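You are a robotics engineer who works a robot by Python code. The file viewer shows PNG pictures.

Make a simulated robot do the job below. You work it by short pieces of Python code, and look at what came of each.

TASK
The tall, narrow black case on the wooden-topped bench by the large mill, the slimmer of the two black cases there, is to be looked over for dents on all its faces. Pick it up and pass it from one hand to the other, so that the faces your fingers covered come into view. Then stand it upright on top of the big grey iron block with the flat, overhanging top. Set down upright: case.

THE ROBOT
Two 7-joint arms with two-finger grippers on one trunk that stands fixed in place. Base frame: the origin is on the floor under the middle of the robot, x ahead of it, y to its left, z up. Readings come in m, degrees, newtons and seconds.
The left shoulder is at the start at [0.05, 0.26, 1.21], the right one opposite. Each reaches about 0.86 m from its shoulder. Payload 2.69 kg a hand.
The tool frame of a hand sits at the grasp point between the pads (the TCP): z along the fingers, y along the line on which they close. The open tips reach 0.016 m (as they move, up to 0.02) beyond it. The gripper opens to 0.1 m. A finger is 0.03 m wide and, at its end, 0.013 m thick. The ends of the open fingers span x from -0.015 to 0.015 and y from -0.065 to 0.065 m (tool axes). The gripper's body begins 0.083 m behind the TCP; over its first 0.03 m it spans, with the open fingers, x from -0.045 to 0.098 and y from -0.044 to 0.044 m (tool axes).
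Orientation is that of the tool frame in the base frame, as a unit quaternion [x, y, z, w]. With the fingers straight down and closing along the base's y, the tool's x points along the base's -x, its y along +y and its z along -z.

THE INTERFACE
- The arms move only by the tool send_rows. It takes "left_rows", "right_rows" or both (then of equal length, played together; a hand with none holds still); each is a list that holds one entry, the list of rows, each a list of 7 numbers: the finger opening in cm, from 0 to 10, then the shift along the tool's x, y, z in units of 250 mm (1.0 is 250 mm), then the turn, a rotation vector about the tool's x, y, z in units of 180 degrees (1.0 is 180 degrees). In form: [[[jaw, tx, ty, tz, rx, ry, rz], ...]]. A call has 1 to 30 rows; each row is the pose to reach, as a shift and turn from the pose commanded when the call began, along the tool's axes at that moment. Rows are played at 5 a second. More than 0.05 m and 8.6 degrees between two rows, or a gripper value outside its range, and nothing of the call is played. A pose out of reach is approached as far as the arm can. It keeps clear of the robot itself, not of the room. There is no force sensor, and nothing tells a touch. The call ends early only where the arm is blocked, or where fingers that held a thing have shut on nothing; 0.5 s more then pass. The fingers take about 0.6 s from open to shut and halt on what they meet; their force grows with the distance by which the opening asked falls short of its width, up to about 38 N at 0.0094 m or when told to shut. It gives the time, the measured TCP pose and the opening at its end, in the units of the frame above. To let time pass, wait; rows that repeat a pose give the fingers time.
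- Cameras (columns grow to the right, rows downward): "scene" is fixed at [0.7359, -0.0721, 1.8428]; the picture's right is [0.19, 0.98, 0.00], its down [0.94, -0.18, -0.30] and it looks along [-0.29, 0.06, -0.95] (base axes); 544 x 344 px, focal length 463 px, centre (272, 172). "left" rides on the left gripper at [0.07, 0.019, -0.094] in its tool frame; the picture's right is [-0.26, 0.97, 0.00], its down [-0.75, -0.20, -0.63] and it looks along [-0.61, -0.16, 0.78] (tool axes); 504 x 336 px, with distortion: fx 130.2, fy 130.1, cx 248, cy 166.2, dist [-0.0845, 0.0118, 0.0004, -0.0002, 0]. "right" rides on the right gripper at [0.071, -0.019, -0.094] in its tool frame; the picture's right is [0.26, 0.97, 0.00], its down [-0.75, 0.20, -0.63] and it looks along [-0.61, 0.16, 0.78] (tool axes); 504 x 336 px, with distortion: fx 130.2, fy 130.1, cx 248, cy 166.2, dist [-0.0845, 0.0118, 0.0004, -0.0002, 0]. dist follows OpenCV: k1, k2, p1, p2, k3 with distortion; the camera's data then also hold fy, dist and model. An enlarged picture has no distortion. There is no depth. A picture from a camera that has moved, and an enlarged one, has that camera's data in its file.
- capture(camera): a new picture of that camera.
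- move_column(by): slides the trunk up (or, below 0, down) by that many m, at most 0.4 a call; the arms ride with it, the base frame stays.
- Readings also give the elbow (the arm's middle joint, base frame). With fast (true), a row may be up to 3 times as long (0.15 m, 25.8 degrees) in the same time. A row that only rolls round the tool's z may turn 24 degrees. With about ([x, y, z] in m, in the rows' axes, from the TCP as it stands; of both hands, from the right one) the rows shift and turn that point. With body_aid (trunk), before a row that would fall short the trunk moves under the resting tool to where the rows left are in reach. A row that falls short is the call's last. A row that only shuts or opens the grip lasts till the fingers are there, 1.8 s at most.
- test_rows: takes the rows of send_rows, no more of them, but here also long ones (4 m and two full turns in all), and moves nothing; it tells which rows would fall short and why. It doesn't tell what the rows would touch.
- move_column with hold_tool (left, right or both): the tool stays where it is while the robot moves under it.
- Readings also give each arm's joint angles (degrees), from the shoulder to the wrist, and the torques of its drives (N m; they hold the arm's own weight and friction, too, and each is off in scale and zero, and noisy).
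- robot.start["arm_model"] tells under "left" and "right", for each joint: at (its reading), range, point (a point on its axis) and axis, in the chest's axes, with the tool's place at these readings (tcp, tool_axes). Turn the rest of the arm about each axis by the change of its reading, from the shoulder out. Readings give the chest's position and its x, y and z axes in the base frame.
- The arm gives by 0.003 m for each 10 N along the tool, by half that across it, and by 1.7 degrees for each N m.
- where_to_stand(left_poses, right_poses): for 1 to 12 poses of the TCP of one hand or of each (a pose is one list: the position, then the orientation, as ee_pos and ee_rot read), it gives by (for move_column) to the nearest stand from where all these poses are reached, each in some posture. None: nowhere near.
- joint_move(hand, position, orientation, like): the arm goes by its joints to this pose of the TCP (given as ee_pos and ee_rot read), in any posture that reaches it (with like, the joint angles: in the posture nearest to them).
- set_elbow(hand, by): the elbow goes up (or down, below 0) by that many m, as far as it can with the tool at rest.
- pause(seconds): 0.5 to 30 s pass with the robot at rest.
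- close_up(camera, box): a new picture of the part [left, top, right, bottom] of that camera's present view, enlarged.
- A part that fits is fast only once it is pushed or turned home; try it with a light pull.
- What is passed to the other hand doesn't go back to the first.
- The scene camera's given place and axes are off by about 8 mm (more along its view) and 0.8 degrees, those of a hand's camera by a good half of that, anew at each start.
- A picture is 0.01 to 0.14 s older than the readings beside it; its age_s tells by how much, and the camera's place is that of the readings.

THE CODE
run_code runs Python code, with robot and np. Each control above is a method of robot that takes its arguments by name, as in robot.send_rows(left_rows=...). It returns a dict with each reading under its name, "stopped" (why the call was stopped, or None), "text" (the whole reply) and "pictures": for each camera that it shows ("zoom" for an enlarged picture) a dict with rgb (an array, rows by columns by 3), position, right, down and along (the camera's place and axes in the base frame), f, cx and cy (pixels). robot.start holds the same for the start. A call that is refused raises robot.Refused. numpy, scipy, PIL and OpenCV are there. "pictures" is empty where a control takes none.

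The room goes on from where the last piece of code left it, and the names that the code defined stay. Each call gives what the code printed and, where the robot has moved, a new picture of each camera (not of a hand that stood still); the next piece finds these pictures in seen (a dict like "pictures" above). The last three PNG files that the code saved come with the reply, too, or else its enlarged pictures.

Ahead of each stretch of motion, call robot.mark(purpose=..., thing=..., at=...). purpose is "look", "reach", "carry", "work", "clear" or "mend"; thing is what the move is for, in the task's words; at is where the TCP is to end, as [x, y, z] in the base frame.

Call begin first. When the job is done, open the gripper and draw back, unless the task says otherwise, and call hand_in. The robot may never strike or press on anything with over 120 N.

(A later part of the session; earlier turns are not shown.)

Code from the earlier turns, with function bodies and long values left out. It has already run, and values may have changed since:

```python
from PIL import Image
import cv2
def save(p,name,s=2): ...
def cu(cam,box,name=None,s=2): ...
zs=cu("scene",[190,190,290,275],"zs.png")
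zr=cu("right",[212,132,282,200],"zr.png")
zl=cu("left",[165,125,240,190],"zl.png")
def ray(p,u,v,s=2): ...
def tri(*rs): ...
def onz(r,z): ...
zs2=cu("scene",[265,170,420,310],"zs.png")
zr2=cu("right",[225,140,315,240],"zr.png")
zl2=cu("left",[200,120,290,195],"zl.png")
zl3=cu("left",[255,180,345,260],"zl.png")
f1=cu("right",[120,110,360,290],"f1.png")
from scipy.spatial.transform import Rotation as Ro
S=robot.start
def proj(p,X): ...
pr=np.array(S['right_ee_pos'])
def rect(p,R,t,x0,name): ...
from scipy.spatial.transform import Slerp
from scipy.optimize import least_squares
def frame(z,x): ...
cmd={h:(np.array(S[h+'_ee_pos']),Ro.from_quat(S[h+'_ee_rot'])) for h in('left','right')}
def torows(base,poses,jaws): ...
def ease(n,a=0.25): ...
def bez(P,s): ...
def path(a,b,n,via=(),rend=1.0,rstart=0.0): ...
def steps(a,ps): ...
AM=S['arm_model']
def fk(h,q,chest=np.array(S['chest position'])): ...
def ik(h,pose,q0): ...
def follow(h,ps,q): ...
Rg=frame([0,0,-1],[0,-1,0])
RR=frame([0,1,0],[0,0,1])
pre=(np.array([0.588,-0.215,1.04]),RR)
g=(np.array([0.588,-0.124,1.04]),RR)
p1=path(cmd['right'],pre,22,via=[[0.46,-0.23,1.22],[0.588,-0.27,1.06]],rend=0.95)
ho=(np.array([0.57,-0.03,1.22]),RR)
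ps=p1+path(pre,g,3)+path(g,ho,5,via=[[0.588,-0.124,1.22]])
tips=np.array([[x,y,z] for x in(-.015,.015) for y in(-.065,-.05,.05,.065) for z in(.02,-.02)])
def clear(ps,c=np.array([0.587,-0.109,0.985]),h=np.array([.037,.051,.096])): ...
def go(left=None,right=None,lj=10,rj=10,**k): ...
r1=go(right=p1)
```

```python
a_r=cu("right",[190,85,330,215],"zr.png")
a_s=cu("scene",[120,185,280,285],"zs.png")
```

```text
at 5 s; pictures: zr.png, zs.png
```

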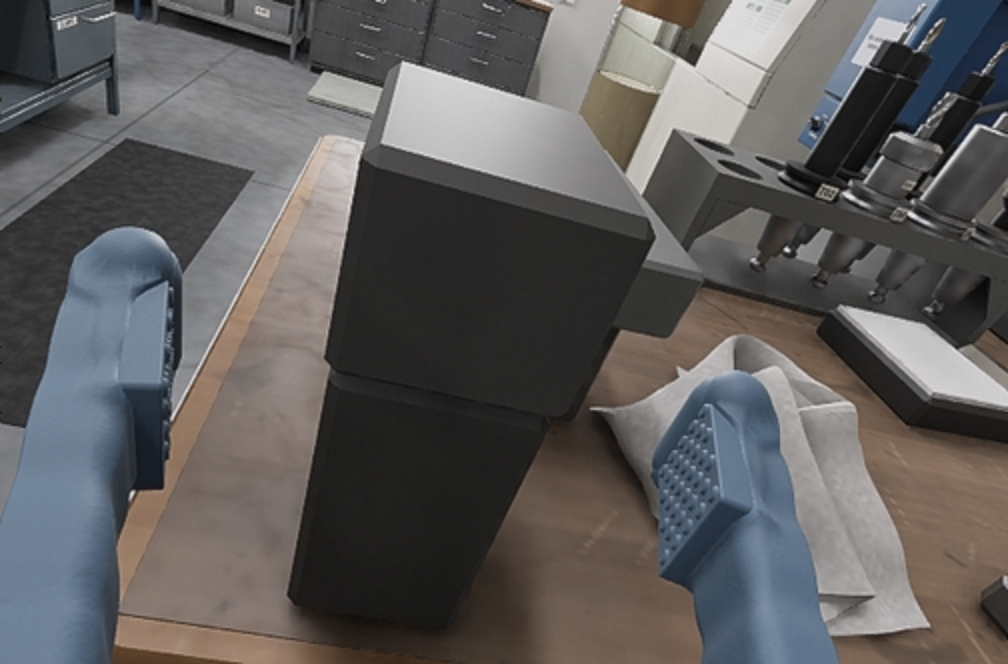

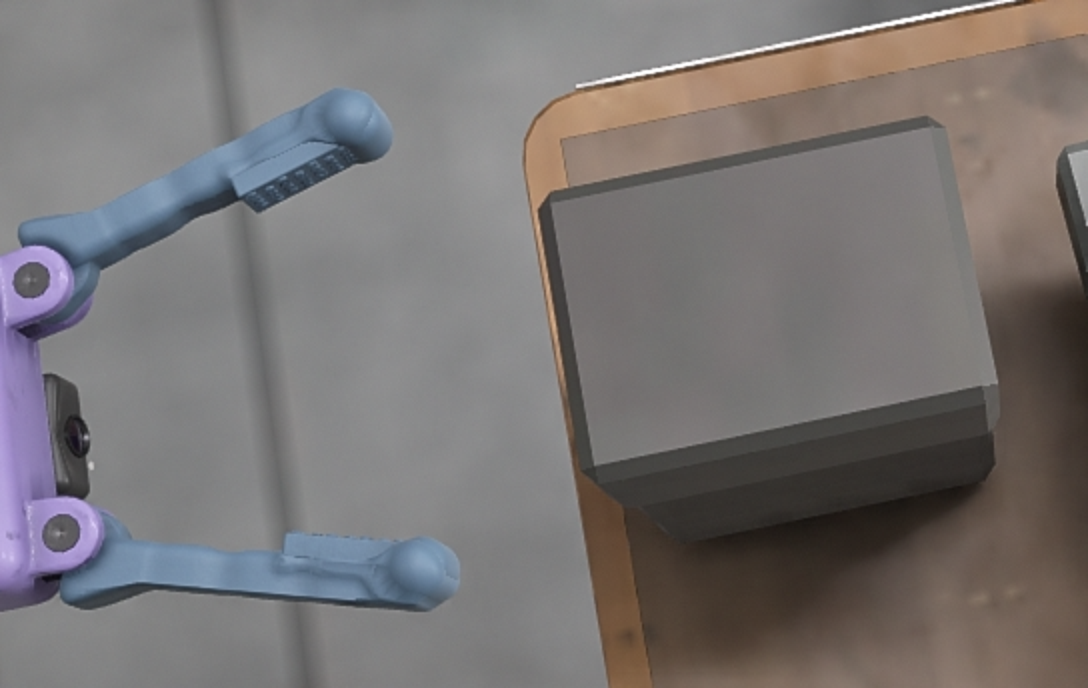

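```python
def adj(p,e):
    B=np.c_[p['right'],p['down'],p['along']]; q=dict(p)
    q['position']=np.array(p['position'])+B@e[:3]; B2=B@Ro.from_rotvec(e[3:]).as_matrix()
    q['right'],q['down'],q['along']=B2.T; return q
T1=(np.array(r1['right_ee_pos']),Ro.from_quat(r1['right_ee_rot'])); T0=(pr,Ro.from_quat(S['right_ee_rot']))
def unpack(v): return dict(s=v[0:6],r=v[6:12],l=v[12:18]),v[18:24],v[24:30],v[30:33],v[33:36],v[36],v[37:].reshape(-1,2)
def rc(c,sx,sy,z=None): return np.array([c[0],c[1],c[2] if z is None else z])+Ro.from_euler('z',c[3]).apply([sx*c[4]/2,sy*c[5]/2,0])
def obs(v):
    E,c,b,pad,piv,zt,tp=unpack(v); O=[]
    def add(X,*o):
        for k,p,u,w in o: O.append((X,k,p,u,w))
    add(rc(c,-1,-1),('s',zs,229,196),('r',zr,326,387),('r',a_r,380,144),('l',zl,224,491))
    add(rc(c,-1,1),('s',zs,682,106),('r',zr,597,437),('r',a_r,402,61))
    add(rc(c,1,1),('s',zs,742,413),('r',zr,550,557),('r',a_r,580,114))
    add(rc(c,1,-1),('s',zs,280,511),('r',zr,297,514),('r',a_r,646,217))
    add(rc(b,-1,-1),('s',zs2,224,183),('r',zr2,462,179),('l',zl2,222,310))
    add(rc(b,-1,1),('s',zs2,717,57),('l',zl2,693,177))
    add(rc(b,1,1),('s',zs2,864,480),('l',zl2,770,486))
    add(rc(b,1,-1),('s',zs2,341,624),('r',zr2,398,351),('l',zl2,380,575),('r',a_r,702,274))
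    m=np.array([1,-1,1])
    add(T1[0]+T1[1].apply(pad*m),('s',a_s,241,197),('r',a_r,163,383))
    add(T1[0]+T1[1].apply(pad),('s',a_s,283,557),('r',a_r,719,500))
    add(T1[0]+T1[1].apply(piv*m),('s',a_s,31,279)); add(T0[0]+T0[1].apply(piv*m),('r',f1,278,487))
    add(T1[0]+T1[1].apply(piv),('s',a_s,61,533)); add(T0[0]+T0[1].apply(piv),('r',f1,798,531))
    add(np.r_[tp[0],zt],('l',zl,304,101),('s',zs,241,121))
    add(np.r_[tp[1],zt],('l',zl,368,173),('r',zr,375,66))
    add(np.r_[tp[2],zt],('l',zl,602,93),('r',zr,632,108),('s',zs,722,125))
    add(np.r_[tp[3],zt+0.003],('l',zl,408,218),('r',zr,376,118),('r',a_r,289,594))
    return E,O
def res(v):
    E,O=obs(v); r=[]
    for X,k,p,u,w in O:
        r+=list((proj(adj(p,E[k]),X)[0]*2-[u,w])/3.0)
    r+=list(E['s']/np.array([.006,.006,.012,.01,.01,.01]))
    for k in 'rl': r+=list(E[k]/np.array([.003,.003,.005,.006,.006,.006]))
    return np.array(r)
v0=np.r_[np.zeros(18),.585,-.109,1.078,0,.065,.094,.632,.075,1.018,.06,.16,.19,.012,.043,-.026,.02,.028,-.078,.89,.495,-.166,.538,-.159,.53,-.05,.56,-.154]
sol=least_squares(res,v0,loss='soft_l1',x_scale=0.01)
np.set_printoptions(suppress=True,precision=4,linewidth=150)
for x in unpack(sol.x): print(x)
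print((sol.fun[:-18]*3).round(0).reshape(-1,2).T)
print(np.sqrt(np.diag(np.linalg.inv(sol.jac.T@sol.jac)))[18:37])
```

```text
{'s': array([-0.0021,  0.0073,  0.0045, -0.0135,  0.0068,  0.006 ]), 'r': array([-0.0006, -0.0008,  0.0019, -0.0014, -0.0065, -0.0008]), 'l': array([ 0.0001, -0.0014, -0.001 ,  0.0017,  0.0009, -0.0037])}
[ 0.5986 -0.1099  1.0642  0.003   0.0662  0.0965]
[0.6434 0.0756 1.0033 0.0546 0.1646 0.1952]
[ 0.0078  0.0443 -0.0215]
[ 0.0131  0.0318 -0.0746]
0.8808501083489871
[[ 0.5044 -0.1716]
 [ 0.5408 -0.163 ]
 [ 0.5314 -0.0482]
 [ 0.5645 -0.1572]]
[[ -1.   0.   1.  -1.  -1.   2.  -0.   1.  -2.  -1.   0.   1.  -0.  -3.   0.   1.   1.  -0.  -2.   2.   0.  -0.  -0.  -2.  -1.   0.   4.   6.  -0.
   -1.  -1.  -1.   1.  -0.   1.  -1.  -2.  -2.   4.  -1.   0.   0.]
 [  1.  -2.  -1.  -1.  -0.   1.   1.   1.   1.   1.  -1.   1.  -0.  -0.   2.   0.  -1.   0.   2.  -0.   0.   1.  -1.  -0.  -1.   3. -14.  -1.   3.
   -2.   1.   1.   2.  -1.  -0.  -1.  -2.  -2.   2.   1.  -0.  -1.]]
[0.0007 0.0015 0.0014 0.0056 0.0007 0.0008 0.0014 0.002  0.0016 0.0051 0.0014 0.0016 0.0018 0.0006 0.0019 0.002  0.0006 0.0021 0.0021]
at 5 s; pictures: none, as the robot has not moved
```

```python
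_obs=obs
def obs(v):
    E,O=_obs(v); return E,[(X,k,p,286,534) if (u,w)==(283,557) else (X,k,p,u,w) for X,k,p,u,w in O]
sol=least_squares(res,sol.x,loss='soft_l1',x_scale=0.01)
for x in unpack(sol.x): print(x)
print((sol.fun[:-18]*3).round(0).reshape(-1,2).T)
E,C,Bk,pad,piv,zt,_=unpack(sol.x)
def drawbox(im,p,c,R,sx,sy,z0,z1,col=(255,0,0),s=2):
    P=np.array([[a*sx/2,b*sy/2,z] for z in(z0,z1) for a,b in((-1,-1),(-1,1),(1,1),(1,-1))])
    uv=(proj(p,R.apply(P)+c)*s).round().astype(int)
    for i,j in[(0,1),(1,2),(2,3),(3,0),(4,5),(5,6),(6,7),(7,4),(0,4),(1,5),(2,6),(3,7)]: cv2.line(im,tuple(map(int,uv[i])),tuple(map(int,uv[j])),col,1)
def big(p,s=2,g=0.7): return (255*(cv2.resize(np.asarray(p['rgb']).astype(np.uint8),None,fx=s,fy=s,interpolation=cv2.INTER_CUBIC)/255.)**g).astype(np.uint8)
for p,k,n in((a_r,'r','o1.png'),(a_s,'s','o2.png'),(zr,'r','o3.png')):
    im=big(p);q=adj(p,E[k]);Rc=Ro.from_euler('z',C[3])
    drawbox(im,q,np.r_[C[:2],0],Rc,.072,.102,1.0,C[2]);drawbox(im,q,np.r_[C[:2],0],Rc,.069,.099,zt,1.0,(0,255,0))
    Image.fromarray(im).save(n)
```

```text
{'s': array([-0.0021,  0.0075,  0.0043, -0.0141,  0.0081,  0.007 ]), 'r': array([-0.0007, -0.0009,  0.0034, -0.0019, -0.0051,  0.0005]), 'l': array([ 0.0007, -0.0014, -0.0006,  0.0016,  0.002 , -0.0028])}
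[ 0.5993 -0.1092  1.0634  0.0013  0.0662  0.0965]
[0.6444 0.0766 1.0024 0.0536 0.1648 0.1954]
[ 0.0074  0.0436 -0.0207]
[ 0.0128  0.0315 -0.0736]
0.8800494957815387
[[ 0.5051 -0.1706]
 [ 0.5415 -0.1619]
 [ 0.5323 -0.0471]
 [ 0.5651 -0.1561]]
[[-1.  0.  1. -1. -1.  2.  0.  1. -2. -1.  0.  0.  0. -3.  0.  2.  0. -0. -2.  2.  0. -0. -0. -2. -1.  2.  1.  2.  1. -2. -1. -1.  1. -0.  1. -1.
  -2. -2.  4. -1.  1.  1.]
 [ 1. -1. -1. -1. -0.  1.  1.  0.  1.  1. -2.  1. -0. -0.  1.  0. -2.  0.  2. -1.  0.  1. -1. -0. -0.  3.  3. -3.  1. -1. -3.  1.  2. -1. -0. -1.
  -1. -2.  1.  1. -0. -1.]]
at 5 s; pictures: o1.png, o2.png, o3.png
```

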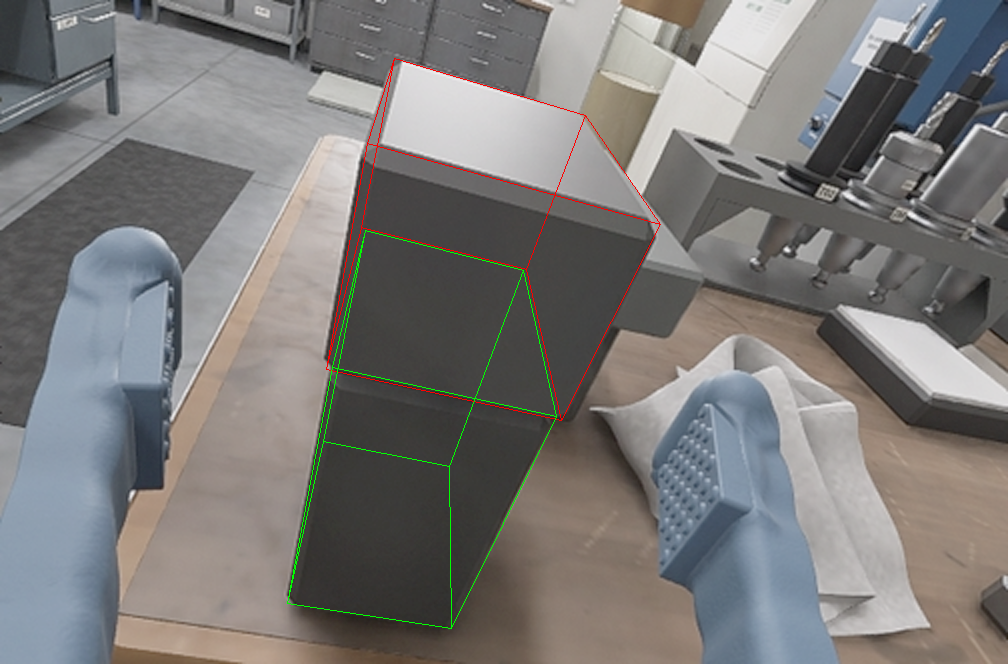

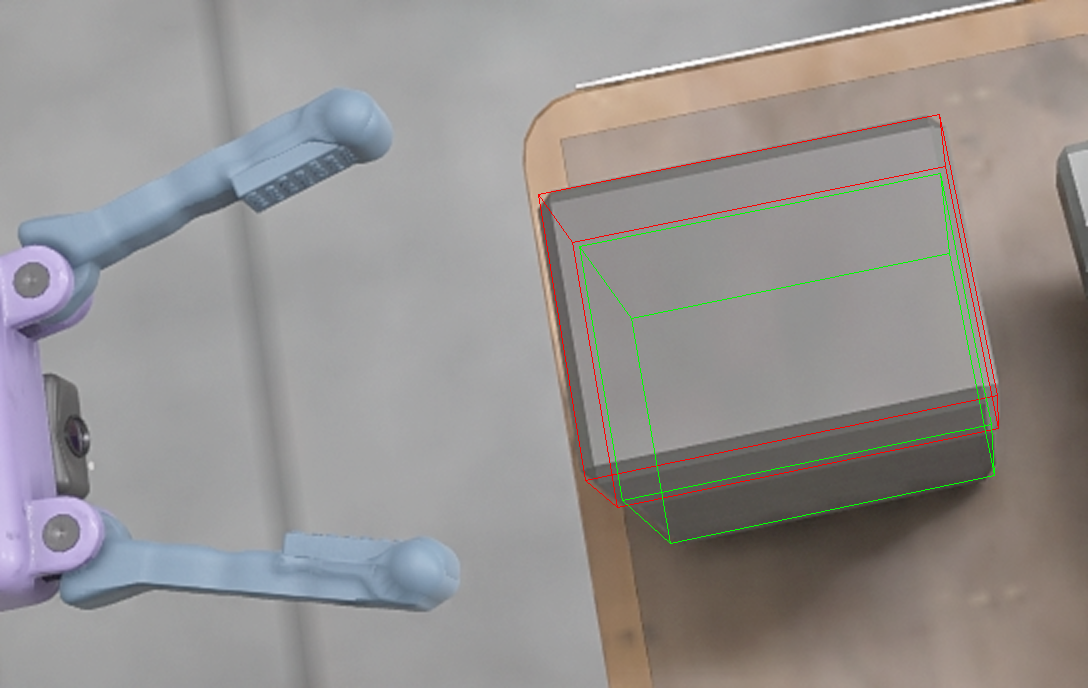

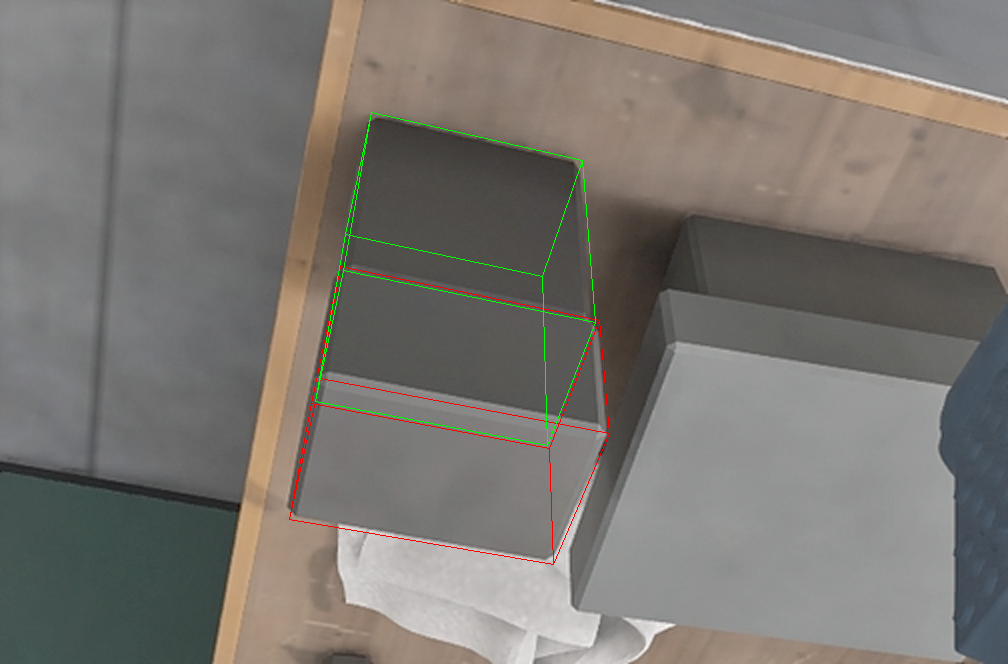

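```python
g=(np.array([0.599,-0.119,1.033]),RR)
p2=path(cmd['right'],g,8,via=[[0.599,-0.200,1.035],[0.599,-0.18,1.033]])
print(steps(cmd['right'],p2),clear(p2,c=np.array([0.5993,-0.109,0.972]),h=np.array([.036,.051,.092])))
robot.mark(purpose="reach",thing="tall, narrow black case",at=list(map(float,g[0])))
r2=go(right=p2+[g]*3,rj=[10]*8+[8.3,7.0,5.5])
b_r=cu("right",[130,50,380,280],"zr.png")
b_s=cu("scene",[150,185,310,285],"zs.png")
```

```text
(np.float64(0.0214), np.float64(0.0)) 0.013030354988932515
t: 8.0
left_ee_pos: [0.4223, 0.1422, 1.2922]
left_ee_rot: [0.0, 1.0, 0.0, 0.0]
left_width: 0.0998
left_joint angles: [118.0, 29.3, -76.4, 90.7, -62.8, 115.2, -109.5]
left_joint torques: [20.01, -0.34, 4.15, -3.22, 0.19, 0.02, -0.12]
left_elbow: [0.3096, 0.4032, 1.3531]
right_ee_pos: [0.5986, -0.1194, 1.0321]
right_ee_rot: [0.5, 0.502, 0.499, -0.5]
right_width: 0.0834
right_joint angles: [68.1, 36.1, -81.9, 60.9, -7.4, 65.5, -104.2]
right_joint torques: [17.79, 1.23, 6.44, 2.22, 0.85, 0.72, -0.03]
right_elbow: [0.3102, -0.4407, 1.1073]
right joints allow a turn about the tool's z of: [300.0, -80.0]
trunk travel left (down, up): [-0.268, 0.054]
chest position: [0.0012, 0.0005, 1.2097]
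chest axes: [[1.0, 0.0, -0.0003], [0.0, 1.0, 0.0], [0.0003, 0.0, 1.0]]
stopped None
left err [ 0.0003  0.     -0.0002] [0. 0. 0.]
right err [-0.0004 -0.0004 -0.0009] [-0.17 -0.06  0.17]
at 8 s; pictures: scene, right, zr.png, zs.png
```

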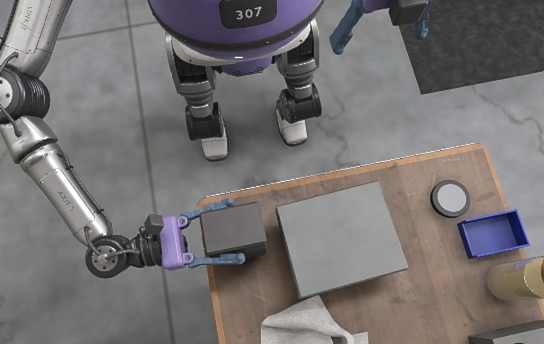

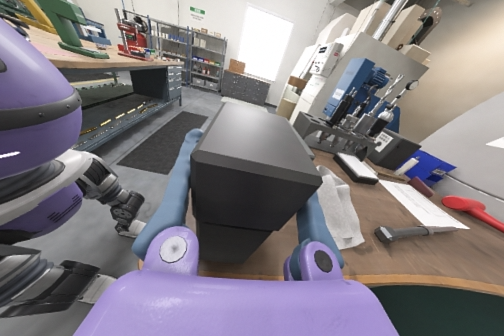

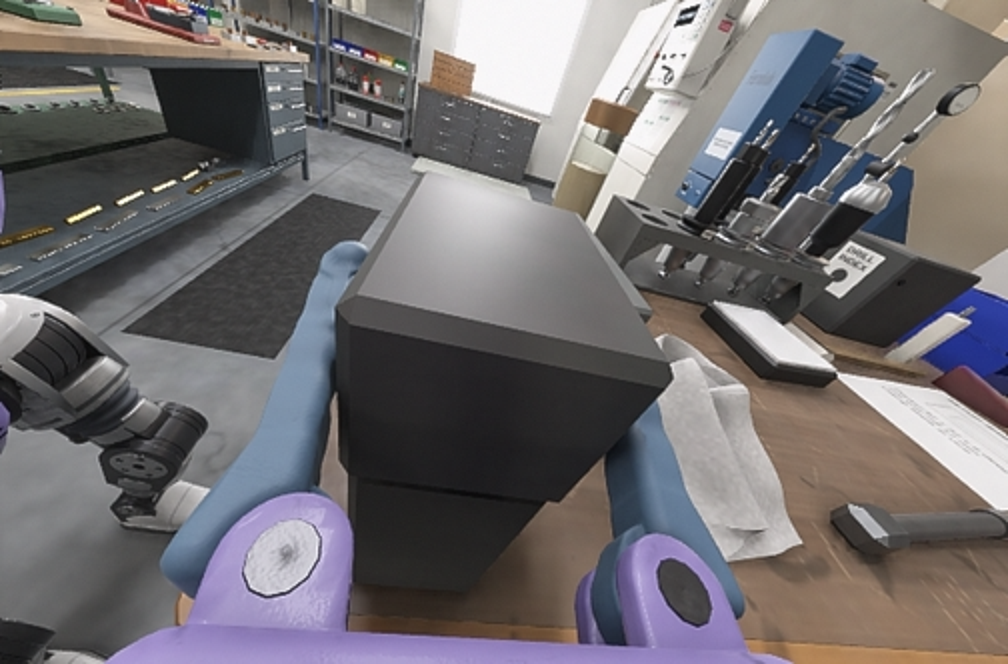

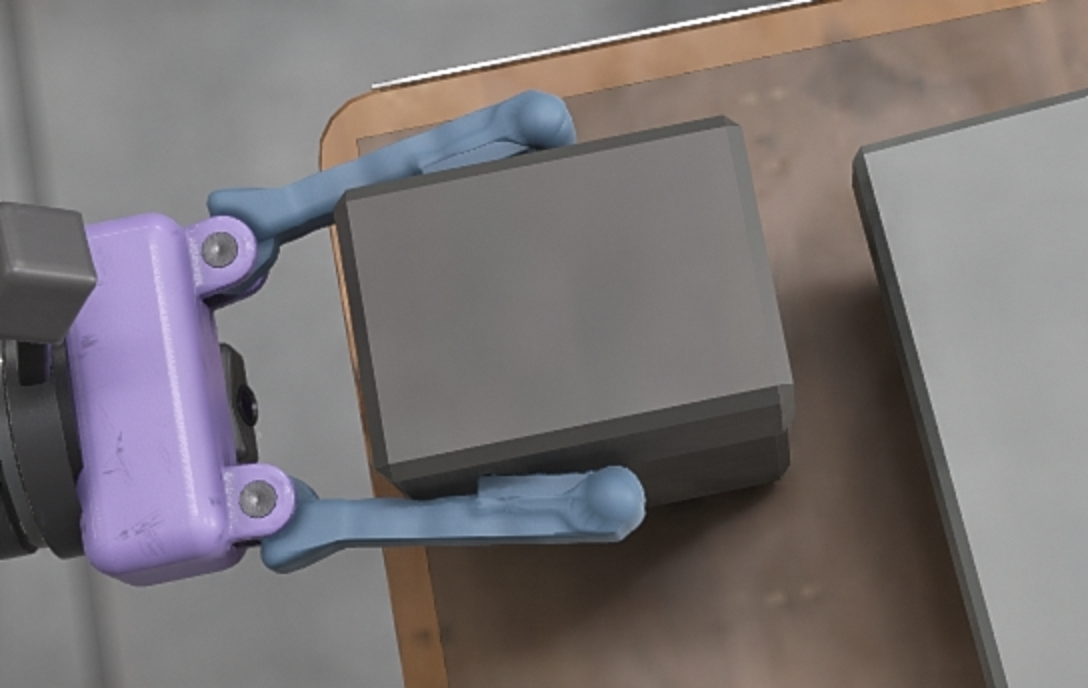

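```python
p=cu("right",[150,115,230,240]); Image.fromarray(big(p)).save('o1.png')
p=cu("scene",[180,235,255,280]); Image.fromarray(big(p)).save('o2.png')
b_l=cu("left",[150,125,240,200]); Image.fromarray(big(b_l)).save('o3.png')
print(robot.capture(camera='right')['text'])
```

```text
taken
at 8 s; pictures: o1.png, o2.png, o3.png
```

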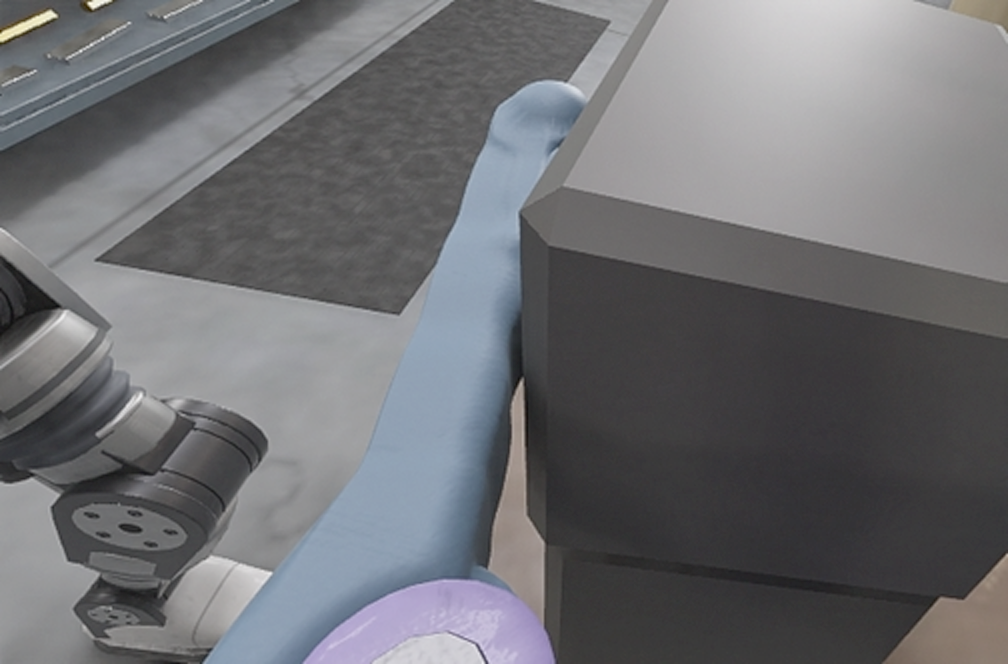

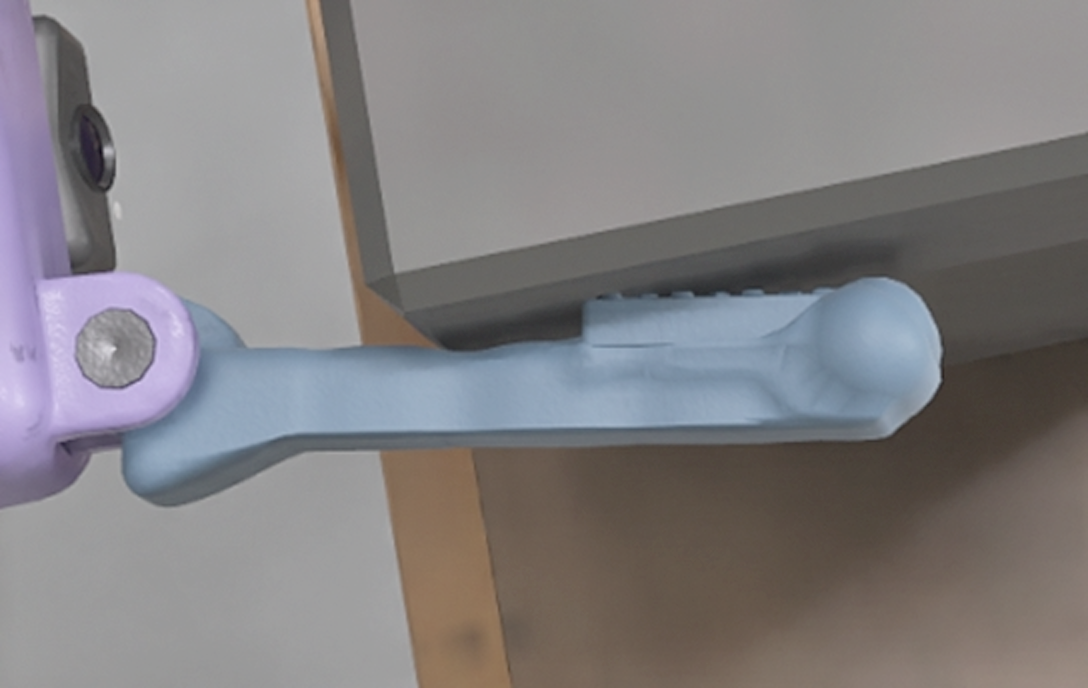

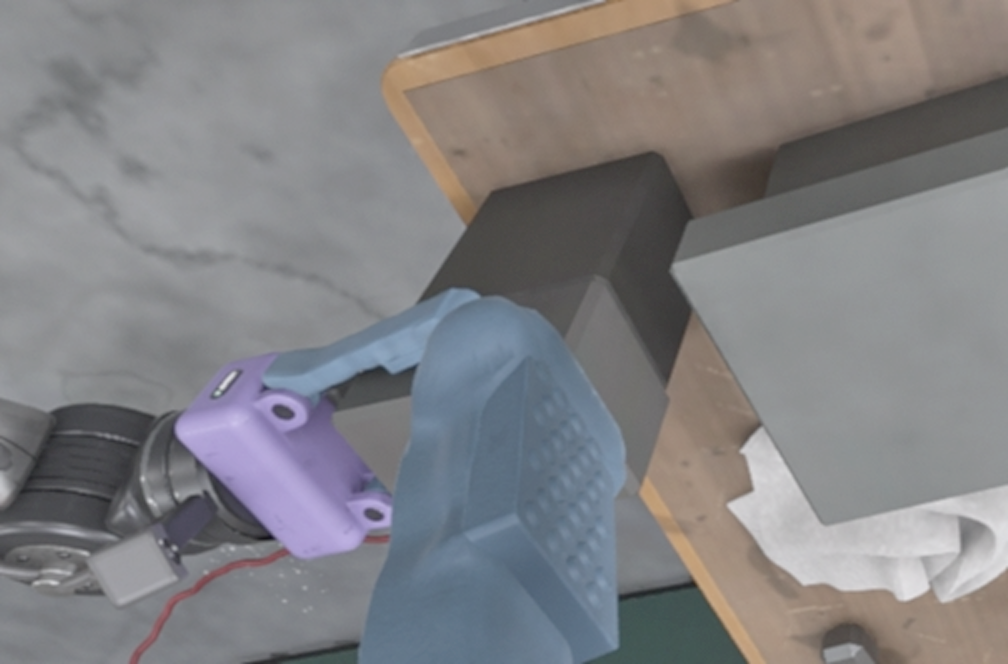

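```python
ho=(np.array([0.599,-0.085,1.205]),RR)
robot.mark(purpose="carry",thing="tall, narrow black case",at=list(map(float,ho[0])))
up=(g[0]+[0,0,0.03],RR)
r3=go(right=path(cmd['right'],up,4),rj=5.5)
c_r=cu("right",[130,50,380,280]); c_s=cu("scene",[150,185,310,285]); c_l=cu("left",[150,125,240,200])
def TT(r,h): return np.array(r[h+'_ee_pos']),Ro.from_quat(r[h+'_ee_rot'])
T2=TT(r2,'right')
case0=(np.r_[C[:2],zt],Ro.from_euler('z',C[3])); H=C[2]-zt
relR=(T2[1].inv().apply(case0[0]-T2[0]),T2[1].inv()*case0[1])
def mul(a,b): return a[0]+a[1].apply(b[0]),a[1]*b[1]
def inv(a): return -a[1].inv().apply(a[0]),a[1].inv()
def show(cp,*views):
    for i,(p,k) in enumerate(views):
        im=big(p);q=adj(p,E[k])
        drawbox(im,q,cp[0],cp[1],.072,.102,0.12,H);drawbox(im,q,cp[0],cp[1],.069,.099,0,0.12,(0,255,0))
        Image.fromarray(im).save('o%d.png'%(i+1))
show(mul(TT(r3,'right'),relR),(c_r,'r'),(c_s,'s'),(c_l,'l'))
```

```text
t: 9.3
left_ee_pos: [0.4235, 0.1409, 1.2925]
left_ee_rot: [0.0, 1.0, 0.0, -0.001]
left_width: 0.0998
left_joint angles: [118.0, 29.3, -76.4, 90.6, -62.8, 115.3, -109.5]
left_joint torques: [19.5, -0.29, 4.64, -3.04, 0.12, 0.03, -0.17]
left_elbow: [0.3096, 0.4032, 1.3531]
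right_ee_pos: [0.5999, -0.1184, 1.0614]
right_ee_rot: [0.502, 0.502, 0.498, -0.498]
right_width: 0.0834
right_joint angles: [70.5, 37.7, -81.3, 64.3, -8.1, 63.9, -100.6]
right_joint torques: [25.11, -0.06, 13.68, 2.94, 3.52, 0.69, -0.08]
right_elbow: [0.309, -0.4449, 1.1212]
right joints allow a turn about the tool's z of: [300.0, -80.0]
trunk travel left (down, up): [-0.268, 0.054]
chest position: [0.0016, -0.001, 1.2095]
chest axes: [[1.0, 0.0, -0.0013], [0.0, 1.0, 0.0002], [0.0013, -0.0002, 1.0]]
stopped None
left err [ 0.0015 -0.0013  0.0001] [0.   0.11 0.  ]
right err [ 0.0009  0.0006 -0.0016] [-0.46  0.    0.  ]
at 9 s; pictures: scene, right, o1.png, o2.png, o3.png
```

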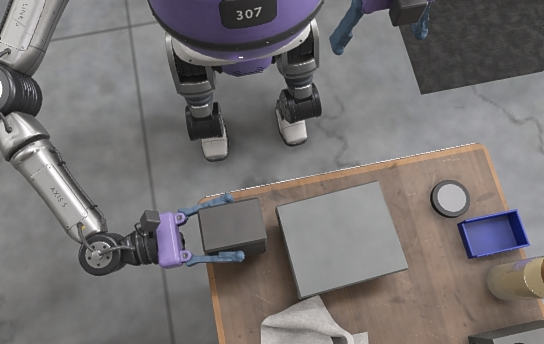

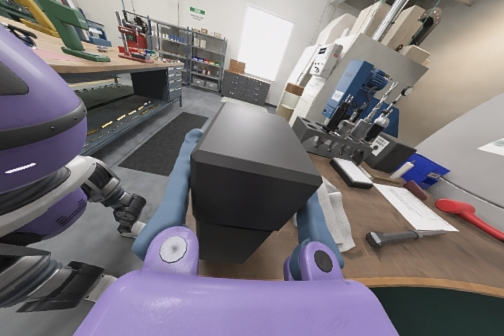

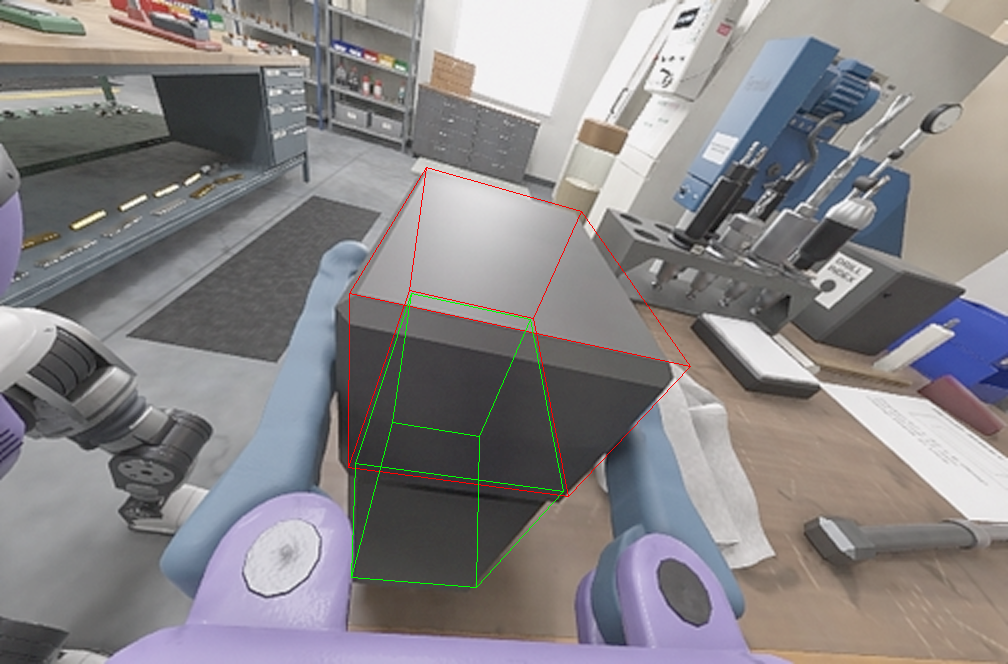

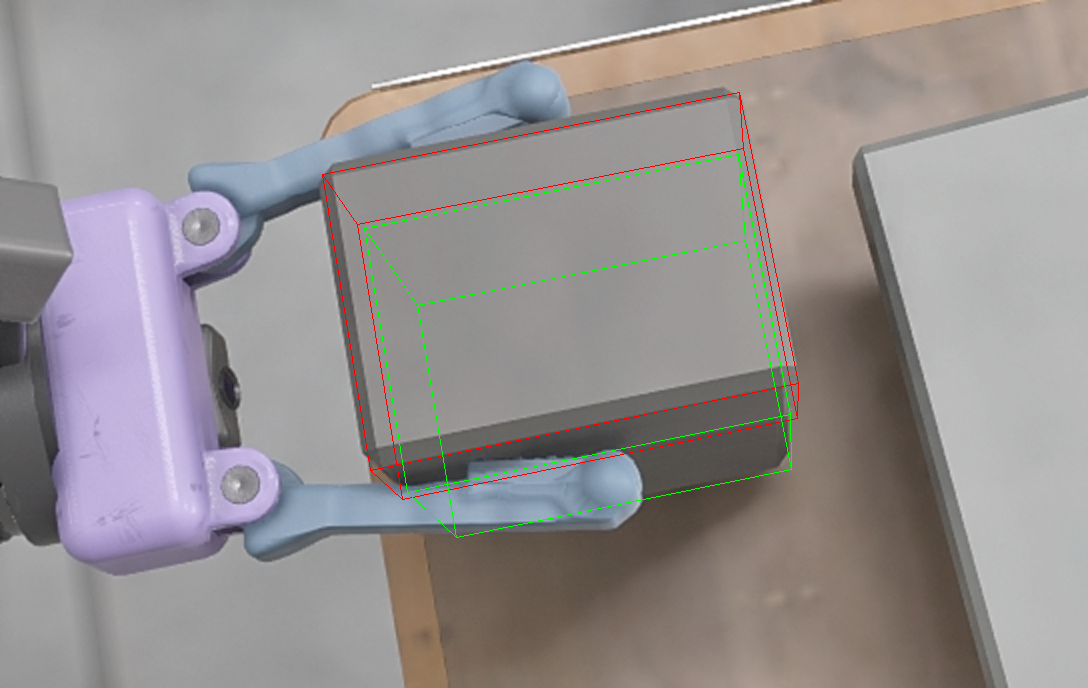

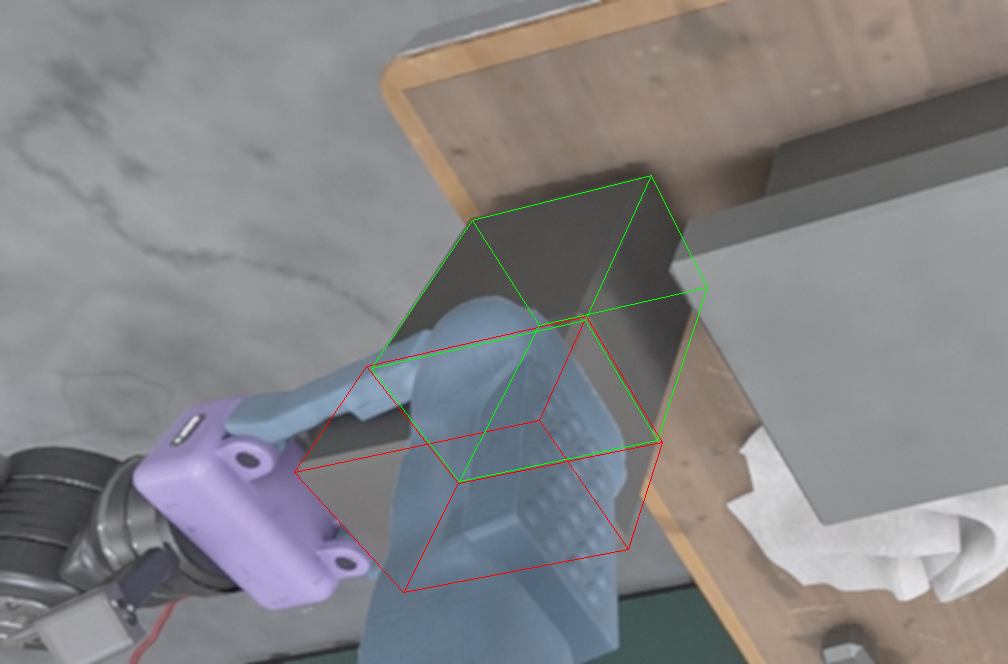

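```python
d_s=cu("scene",[430,215,544,344]); Image.fromarray(big(d_s)).save('o1.png')
print('bottle cap top',tri(ray(adj(c_r,E['r']),607,124),ray(adj(zl3,E['l']),835,130),ray(adj(b_r,E['r']),616,103)))
print('bottle cap left edge',tri(ray(adj(c_r,E['r']),583,120),ray(adj(zl3,E['l']),825,82)))
RL=frame([0,-1,0],[0,0,1])
ho=(np.array([0.599,-0.035,1.21]),RR)
N=22
pR=path(cmd['right'],ho,N,via=[[0.599,-0.121,1.19],[0.599,-0.125,1.22]])
lp=(np.array([0.599,0.078,1.153]),RL)
pL=path(cmd['left'],lp,N,via=[[0.50,0.16,1.25],[0.599,0.15,1.16]],rend=0.95)
print(steps(cmd['right'],pR),steps(cmd['left'],pL))
for a,b in zip(pR,pL):
    cp=mul(a,relR)[0]
    print(cp.round(3),'gap to block',round(max(-0.026-(cp[1]+0.051),cp[2]-1.003),3),'left tips',round(clear([b],c=cp+[0,0,H/2],h=np.array([.036,.051,.092])),3))
print(robot.test_rows(left_rows=torows(cmd['left'],pL,10),right_rows=torows(cmd['right'],pR,5.5))['text'])
```

```text
bottle cap top (array([0.7846, 0.3999, 1.1134]), [0.0018, 0.003, 0.0014])
bottle cap left edge (array([0.7447, 0.3891, 1.1106]), [0.0009, 0.0009])
(np.float64(0.0171), np.float64(0.0)) (np.float64(0.0181), np.float64(7.66))
[ 0.6   -0.108  0.913] gap to block 0.031 left tips 0.254
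[ 0.6   -0.108  0.919] gap to block 0.031 left tips 0.247
[ 0.6   -0.109  0.929] gap to block 0.032 left tips 0.236
[ 0.6   -0.109  0.942] gap to block 0.032 left tips 0.221
[ 0.6   -0.109  0.958] gap to block 0.032 left tips 0.203
[ 0.6   -0.109  0.975] gap to block 0.032 left tips 0.185
[ 0.6   -0.109  0.991] gap to block 0.032 left tips 0.169
[ 0.6   -0.108  1.005] gap to block 0.031 left tips 0.157
[ 0.6   -0.106  1.017] gap to block 0.029 left tips 0.148
[ 0.6   -0.104  1.027] gap to block 0.027 left tips 0.139
[ 0.6   -0.101  1.036] gap to block 0.033 left tips 0.134
[ 0.6   -0.097  1.043] gap to block 0.04 left tips 0.129
[ 0.6   -0.091  1.049] gap to block 0.046 left tips 0.124
[ 0.6   -0.085  1.054] gap to block 0.051 left tips 0.116
[ 0.6   -0.077  1.057] gap to block 0.054 left tips 0.107
[ 0.6   -0.067  1.059] gap to block 0.056 left tips 0.095
[ 0.6   -0.056  1.06 ] gap to block 0.057 left tips 0.083
[ 0.6   -0.046  1.06 ] gap to block 0.057 left tips 0.068
[ 0.6   -0.037  1.059] gap to block 0.056 left tips 0.056
[ 0.6   -0.03   1.059] gap to block 0.056 left tips 0.044
[ 0.6   -0.026  1.058] gap to block 0.055 left tips 0.037
[ 0.6   -0.024  1.058] gap to block 0.055 left tips 0.034
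every row is in reach
at 9 s; pictures: scene, o1.png
```

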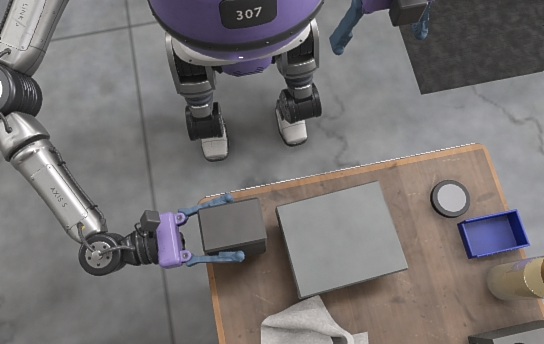

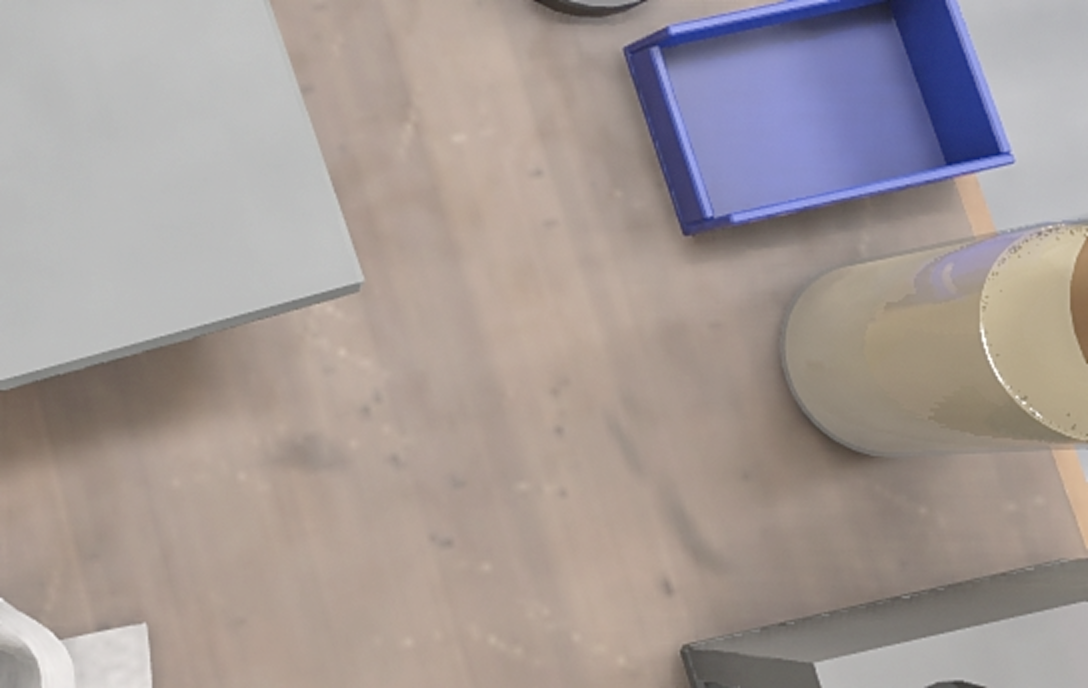

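```python
robot.mark(purpose="carry",thing="tall, narrow black case",at=list(map(float,ho[0])))
r4=go(left=pL,right=pR,lj=10,rj=5.5)
d_r=cu("right",[130,50,380,280]); d_s=cu("scene",[210,135,400,275]); d_l=cu("left",[150,40,350,230])
show(mul(TT(r4,'right'),relR),(d_r,'r'),(d_s,'s'),(d_l,'l'))
```

```text
t: 12.3
left_ee_pos: [0.5464, 0.1406, 1.2036]
left_ee_rot: [-0.32, 0.834, -0.317, -0.319]
left_width: 0.0998
left_joint angles: [99.6, 33.8, -86.0, 62.5, -34.0, 93.1, -101.1]
left_joint torques: [26.37, -0.53, 4.66, -0.24, 0.73, -0.3, -0.13]
left_elbow: [0.3325, 0.4264, 1.2595]
right_ee_pos: [0.5983, -0.1086, 1.1906]
right_ee_rot: [0.5, 0.503, 0.499, -0.498]
right_width: 0.0554
right_joint angles: [83.0, 40.2, -81.1, 71.1, -8.2, 59.8, -87.4]
right_joint torques: [17.92, 0.97, 7.87, 0.42, 0.99, -0.03, -0.03]
right_elbow: [0.3111, -0.4585, 1.1825]
left joints allow a turn about the tool's z of: [80.0, -300.0]
right joints allow a turn about the tool's z of: [290.0, -100.0]
trunk travel left (down, up): [-0.268, 0.054]
chest position: [0.0003, 0.0003, 1.2105]
chest axes: [[1.0, 0.0, -0.0003], [0.0, 1.0, -0.0001], [0.0003, 0.0001, 1.0]]
stopped in row 12 (right hand): the held thing left the tool; the commanded pose is now the measured one
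stopped stopped in row 12 (right hand): the held thing left the tool; the commanded pose is now the measured one
left err [-0.0526  0.0626  0.0506] [ 30.76 -30.41 -30.64]
right err [-0.0007 -0.0736 -0.0194] [-0.34 -0.23  0.11]
at 12 s; pictures: scene, right, left, o1.png, o2.png, o3.png
```

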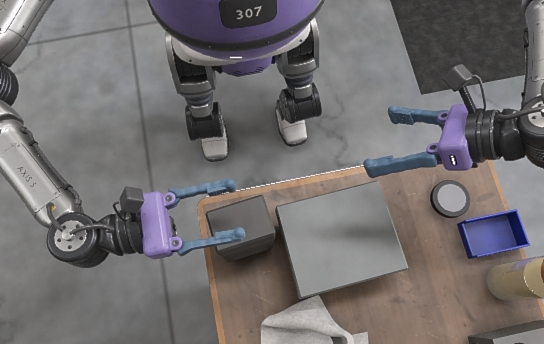

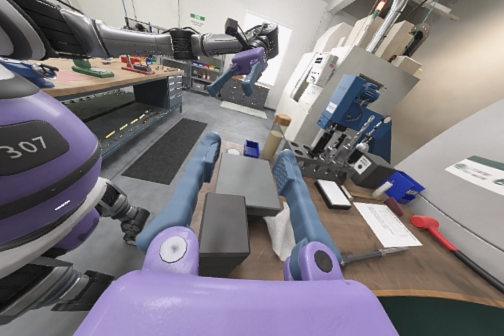

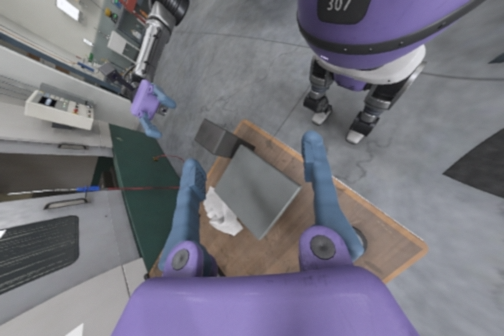

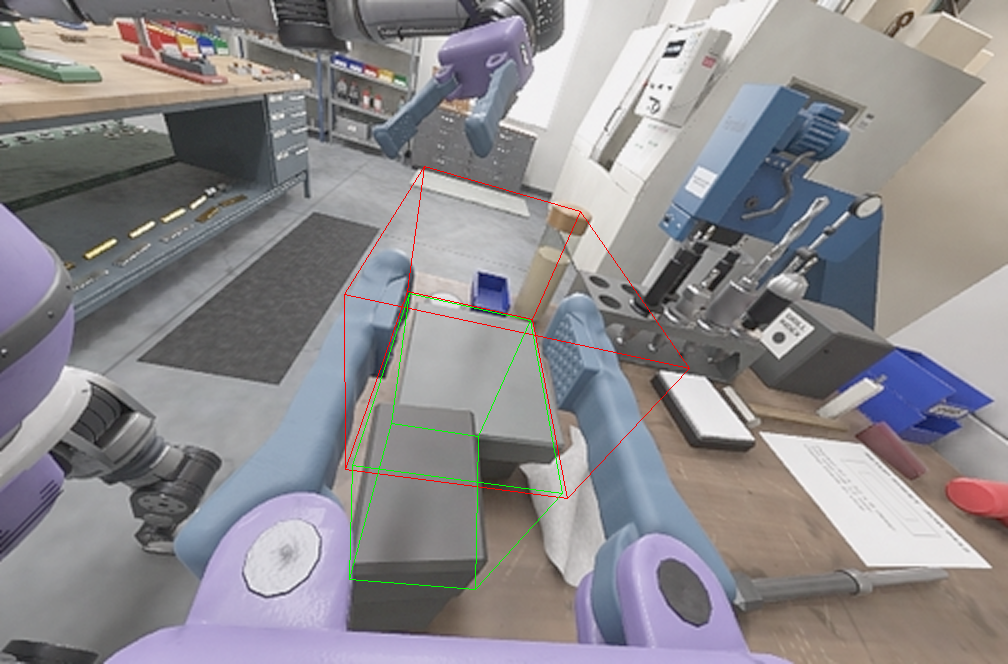

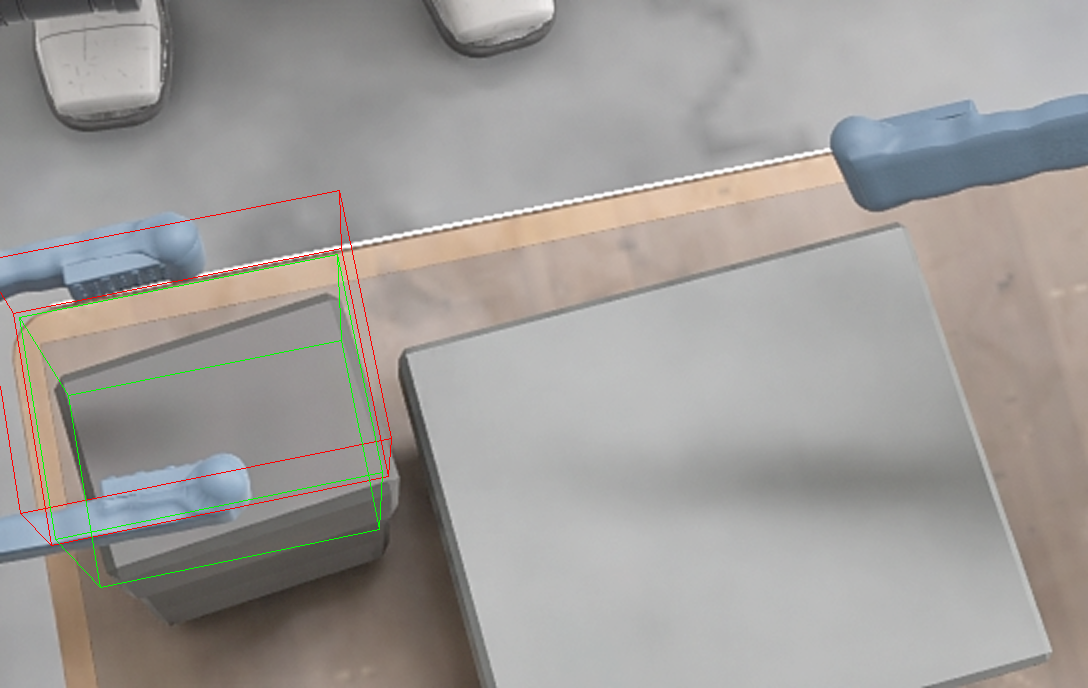

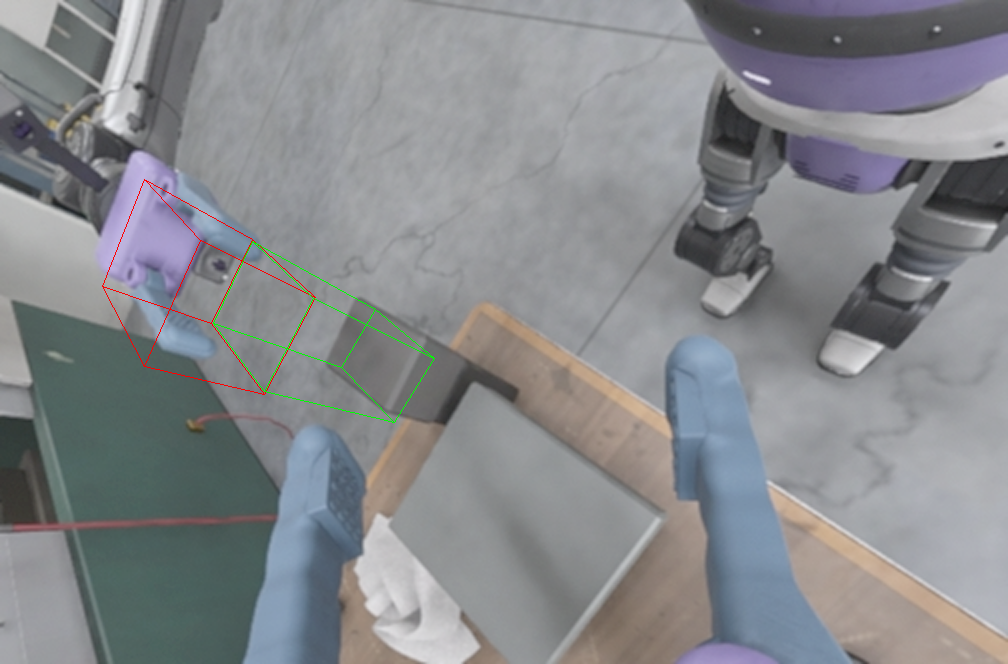

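```python
cmd['left']=TT(r4,'left'); cmd['right']=TT(r4,'right')
A=big(b_r,g=0.5);B=big(c_r,g=0.5)
Image.fromarray(np.dstack([A[...,1],B[...,1],B[...,1]])[150:620,300:720]).resize((840,940),Image.BICUBIC).save('o1.png')
def rect2(p,T,x0,name,yr=(-0.075,0.075),zr_=(0.07,-0.1),st=0.00016):
    ys=np.arange(*yr,st); zz=np.arange(*zr_,-st)
    Y,Z=np.meshgrid(ys,zz)
    P=T[1].apply(np.c_[np.full(Y.size,x0),Y.ravel(),Z.ravel()])+T[0]
    uv=proj(p,P).reshape(*Y.shape,2).astype(np.float32)-0.5
    im=cv2.remap(big(p,1),uv[...,0],uv[...,1],cv2.INTER_CUBIC)
    for y in np.arange(-0.07,0.071,0.01):
        i=int(round((y-yr[0])/st)); cv2.line(im,(i,0),(i,im.shape[0]),(255,255,0),1); cv2.putText(im,"%d"%round(y*1000),(i+2,12),0,0.4,(255,0,0))
    for z in np.arange(-0.1,0.071,0.01):
        i=int(round((zr_[0]-z)/st)); cv2.line(im,(0,i),(im.shape[1],i),(255,255,0),1); cv2.putText(im,"%d"%round(z*1000),(2,i+12),0,0.4,(255,0,0))
    Image.fromarray(im).save(name)
rect2(adj(b_s,E['s']),T2,0.0085,'o2.png')
rect2(adj(a_s,E['s']),T1,0.0085,'o3.png')
# load from torques
def jac(h,q,X):
    J=[]
    p,R,_=fk(h,q); loc=R.inv().apply(X-p)
    for i in range(7):
        q2=np.array(q,float);q2[i]+=0.01; p2,R2,_=fk(h,q2); J.append((p2+R2.apply(loc)-X)/np.radians(0.01))
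    return np.array(J)
J=jac('right',r3['right_joint angles'],np.array([0.6,-0.109,1.0]))[:,2]
print(J, np.array(r3['right_joint torques'])-r2['right_joint torques'],np.array(r3['right_joint torques'])-r4['right_joint torques'])
```

```text
[ 0.5494 -0.0504  0.4486  0.1166  0.1889  0.0393 -0.0006] [ 7.32 -1.29  7.24  0.72  2.67 -0.03 -0.05] [ 7.19 -1.03  5.81  2.52  2.53  0.72 -0.05]
at 12 s; pictures: o1.png, o2.png, o3.png
```

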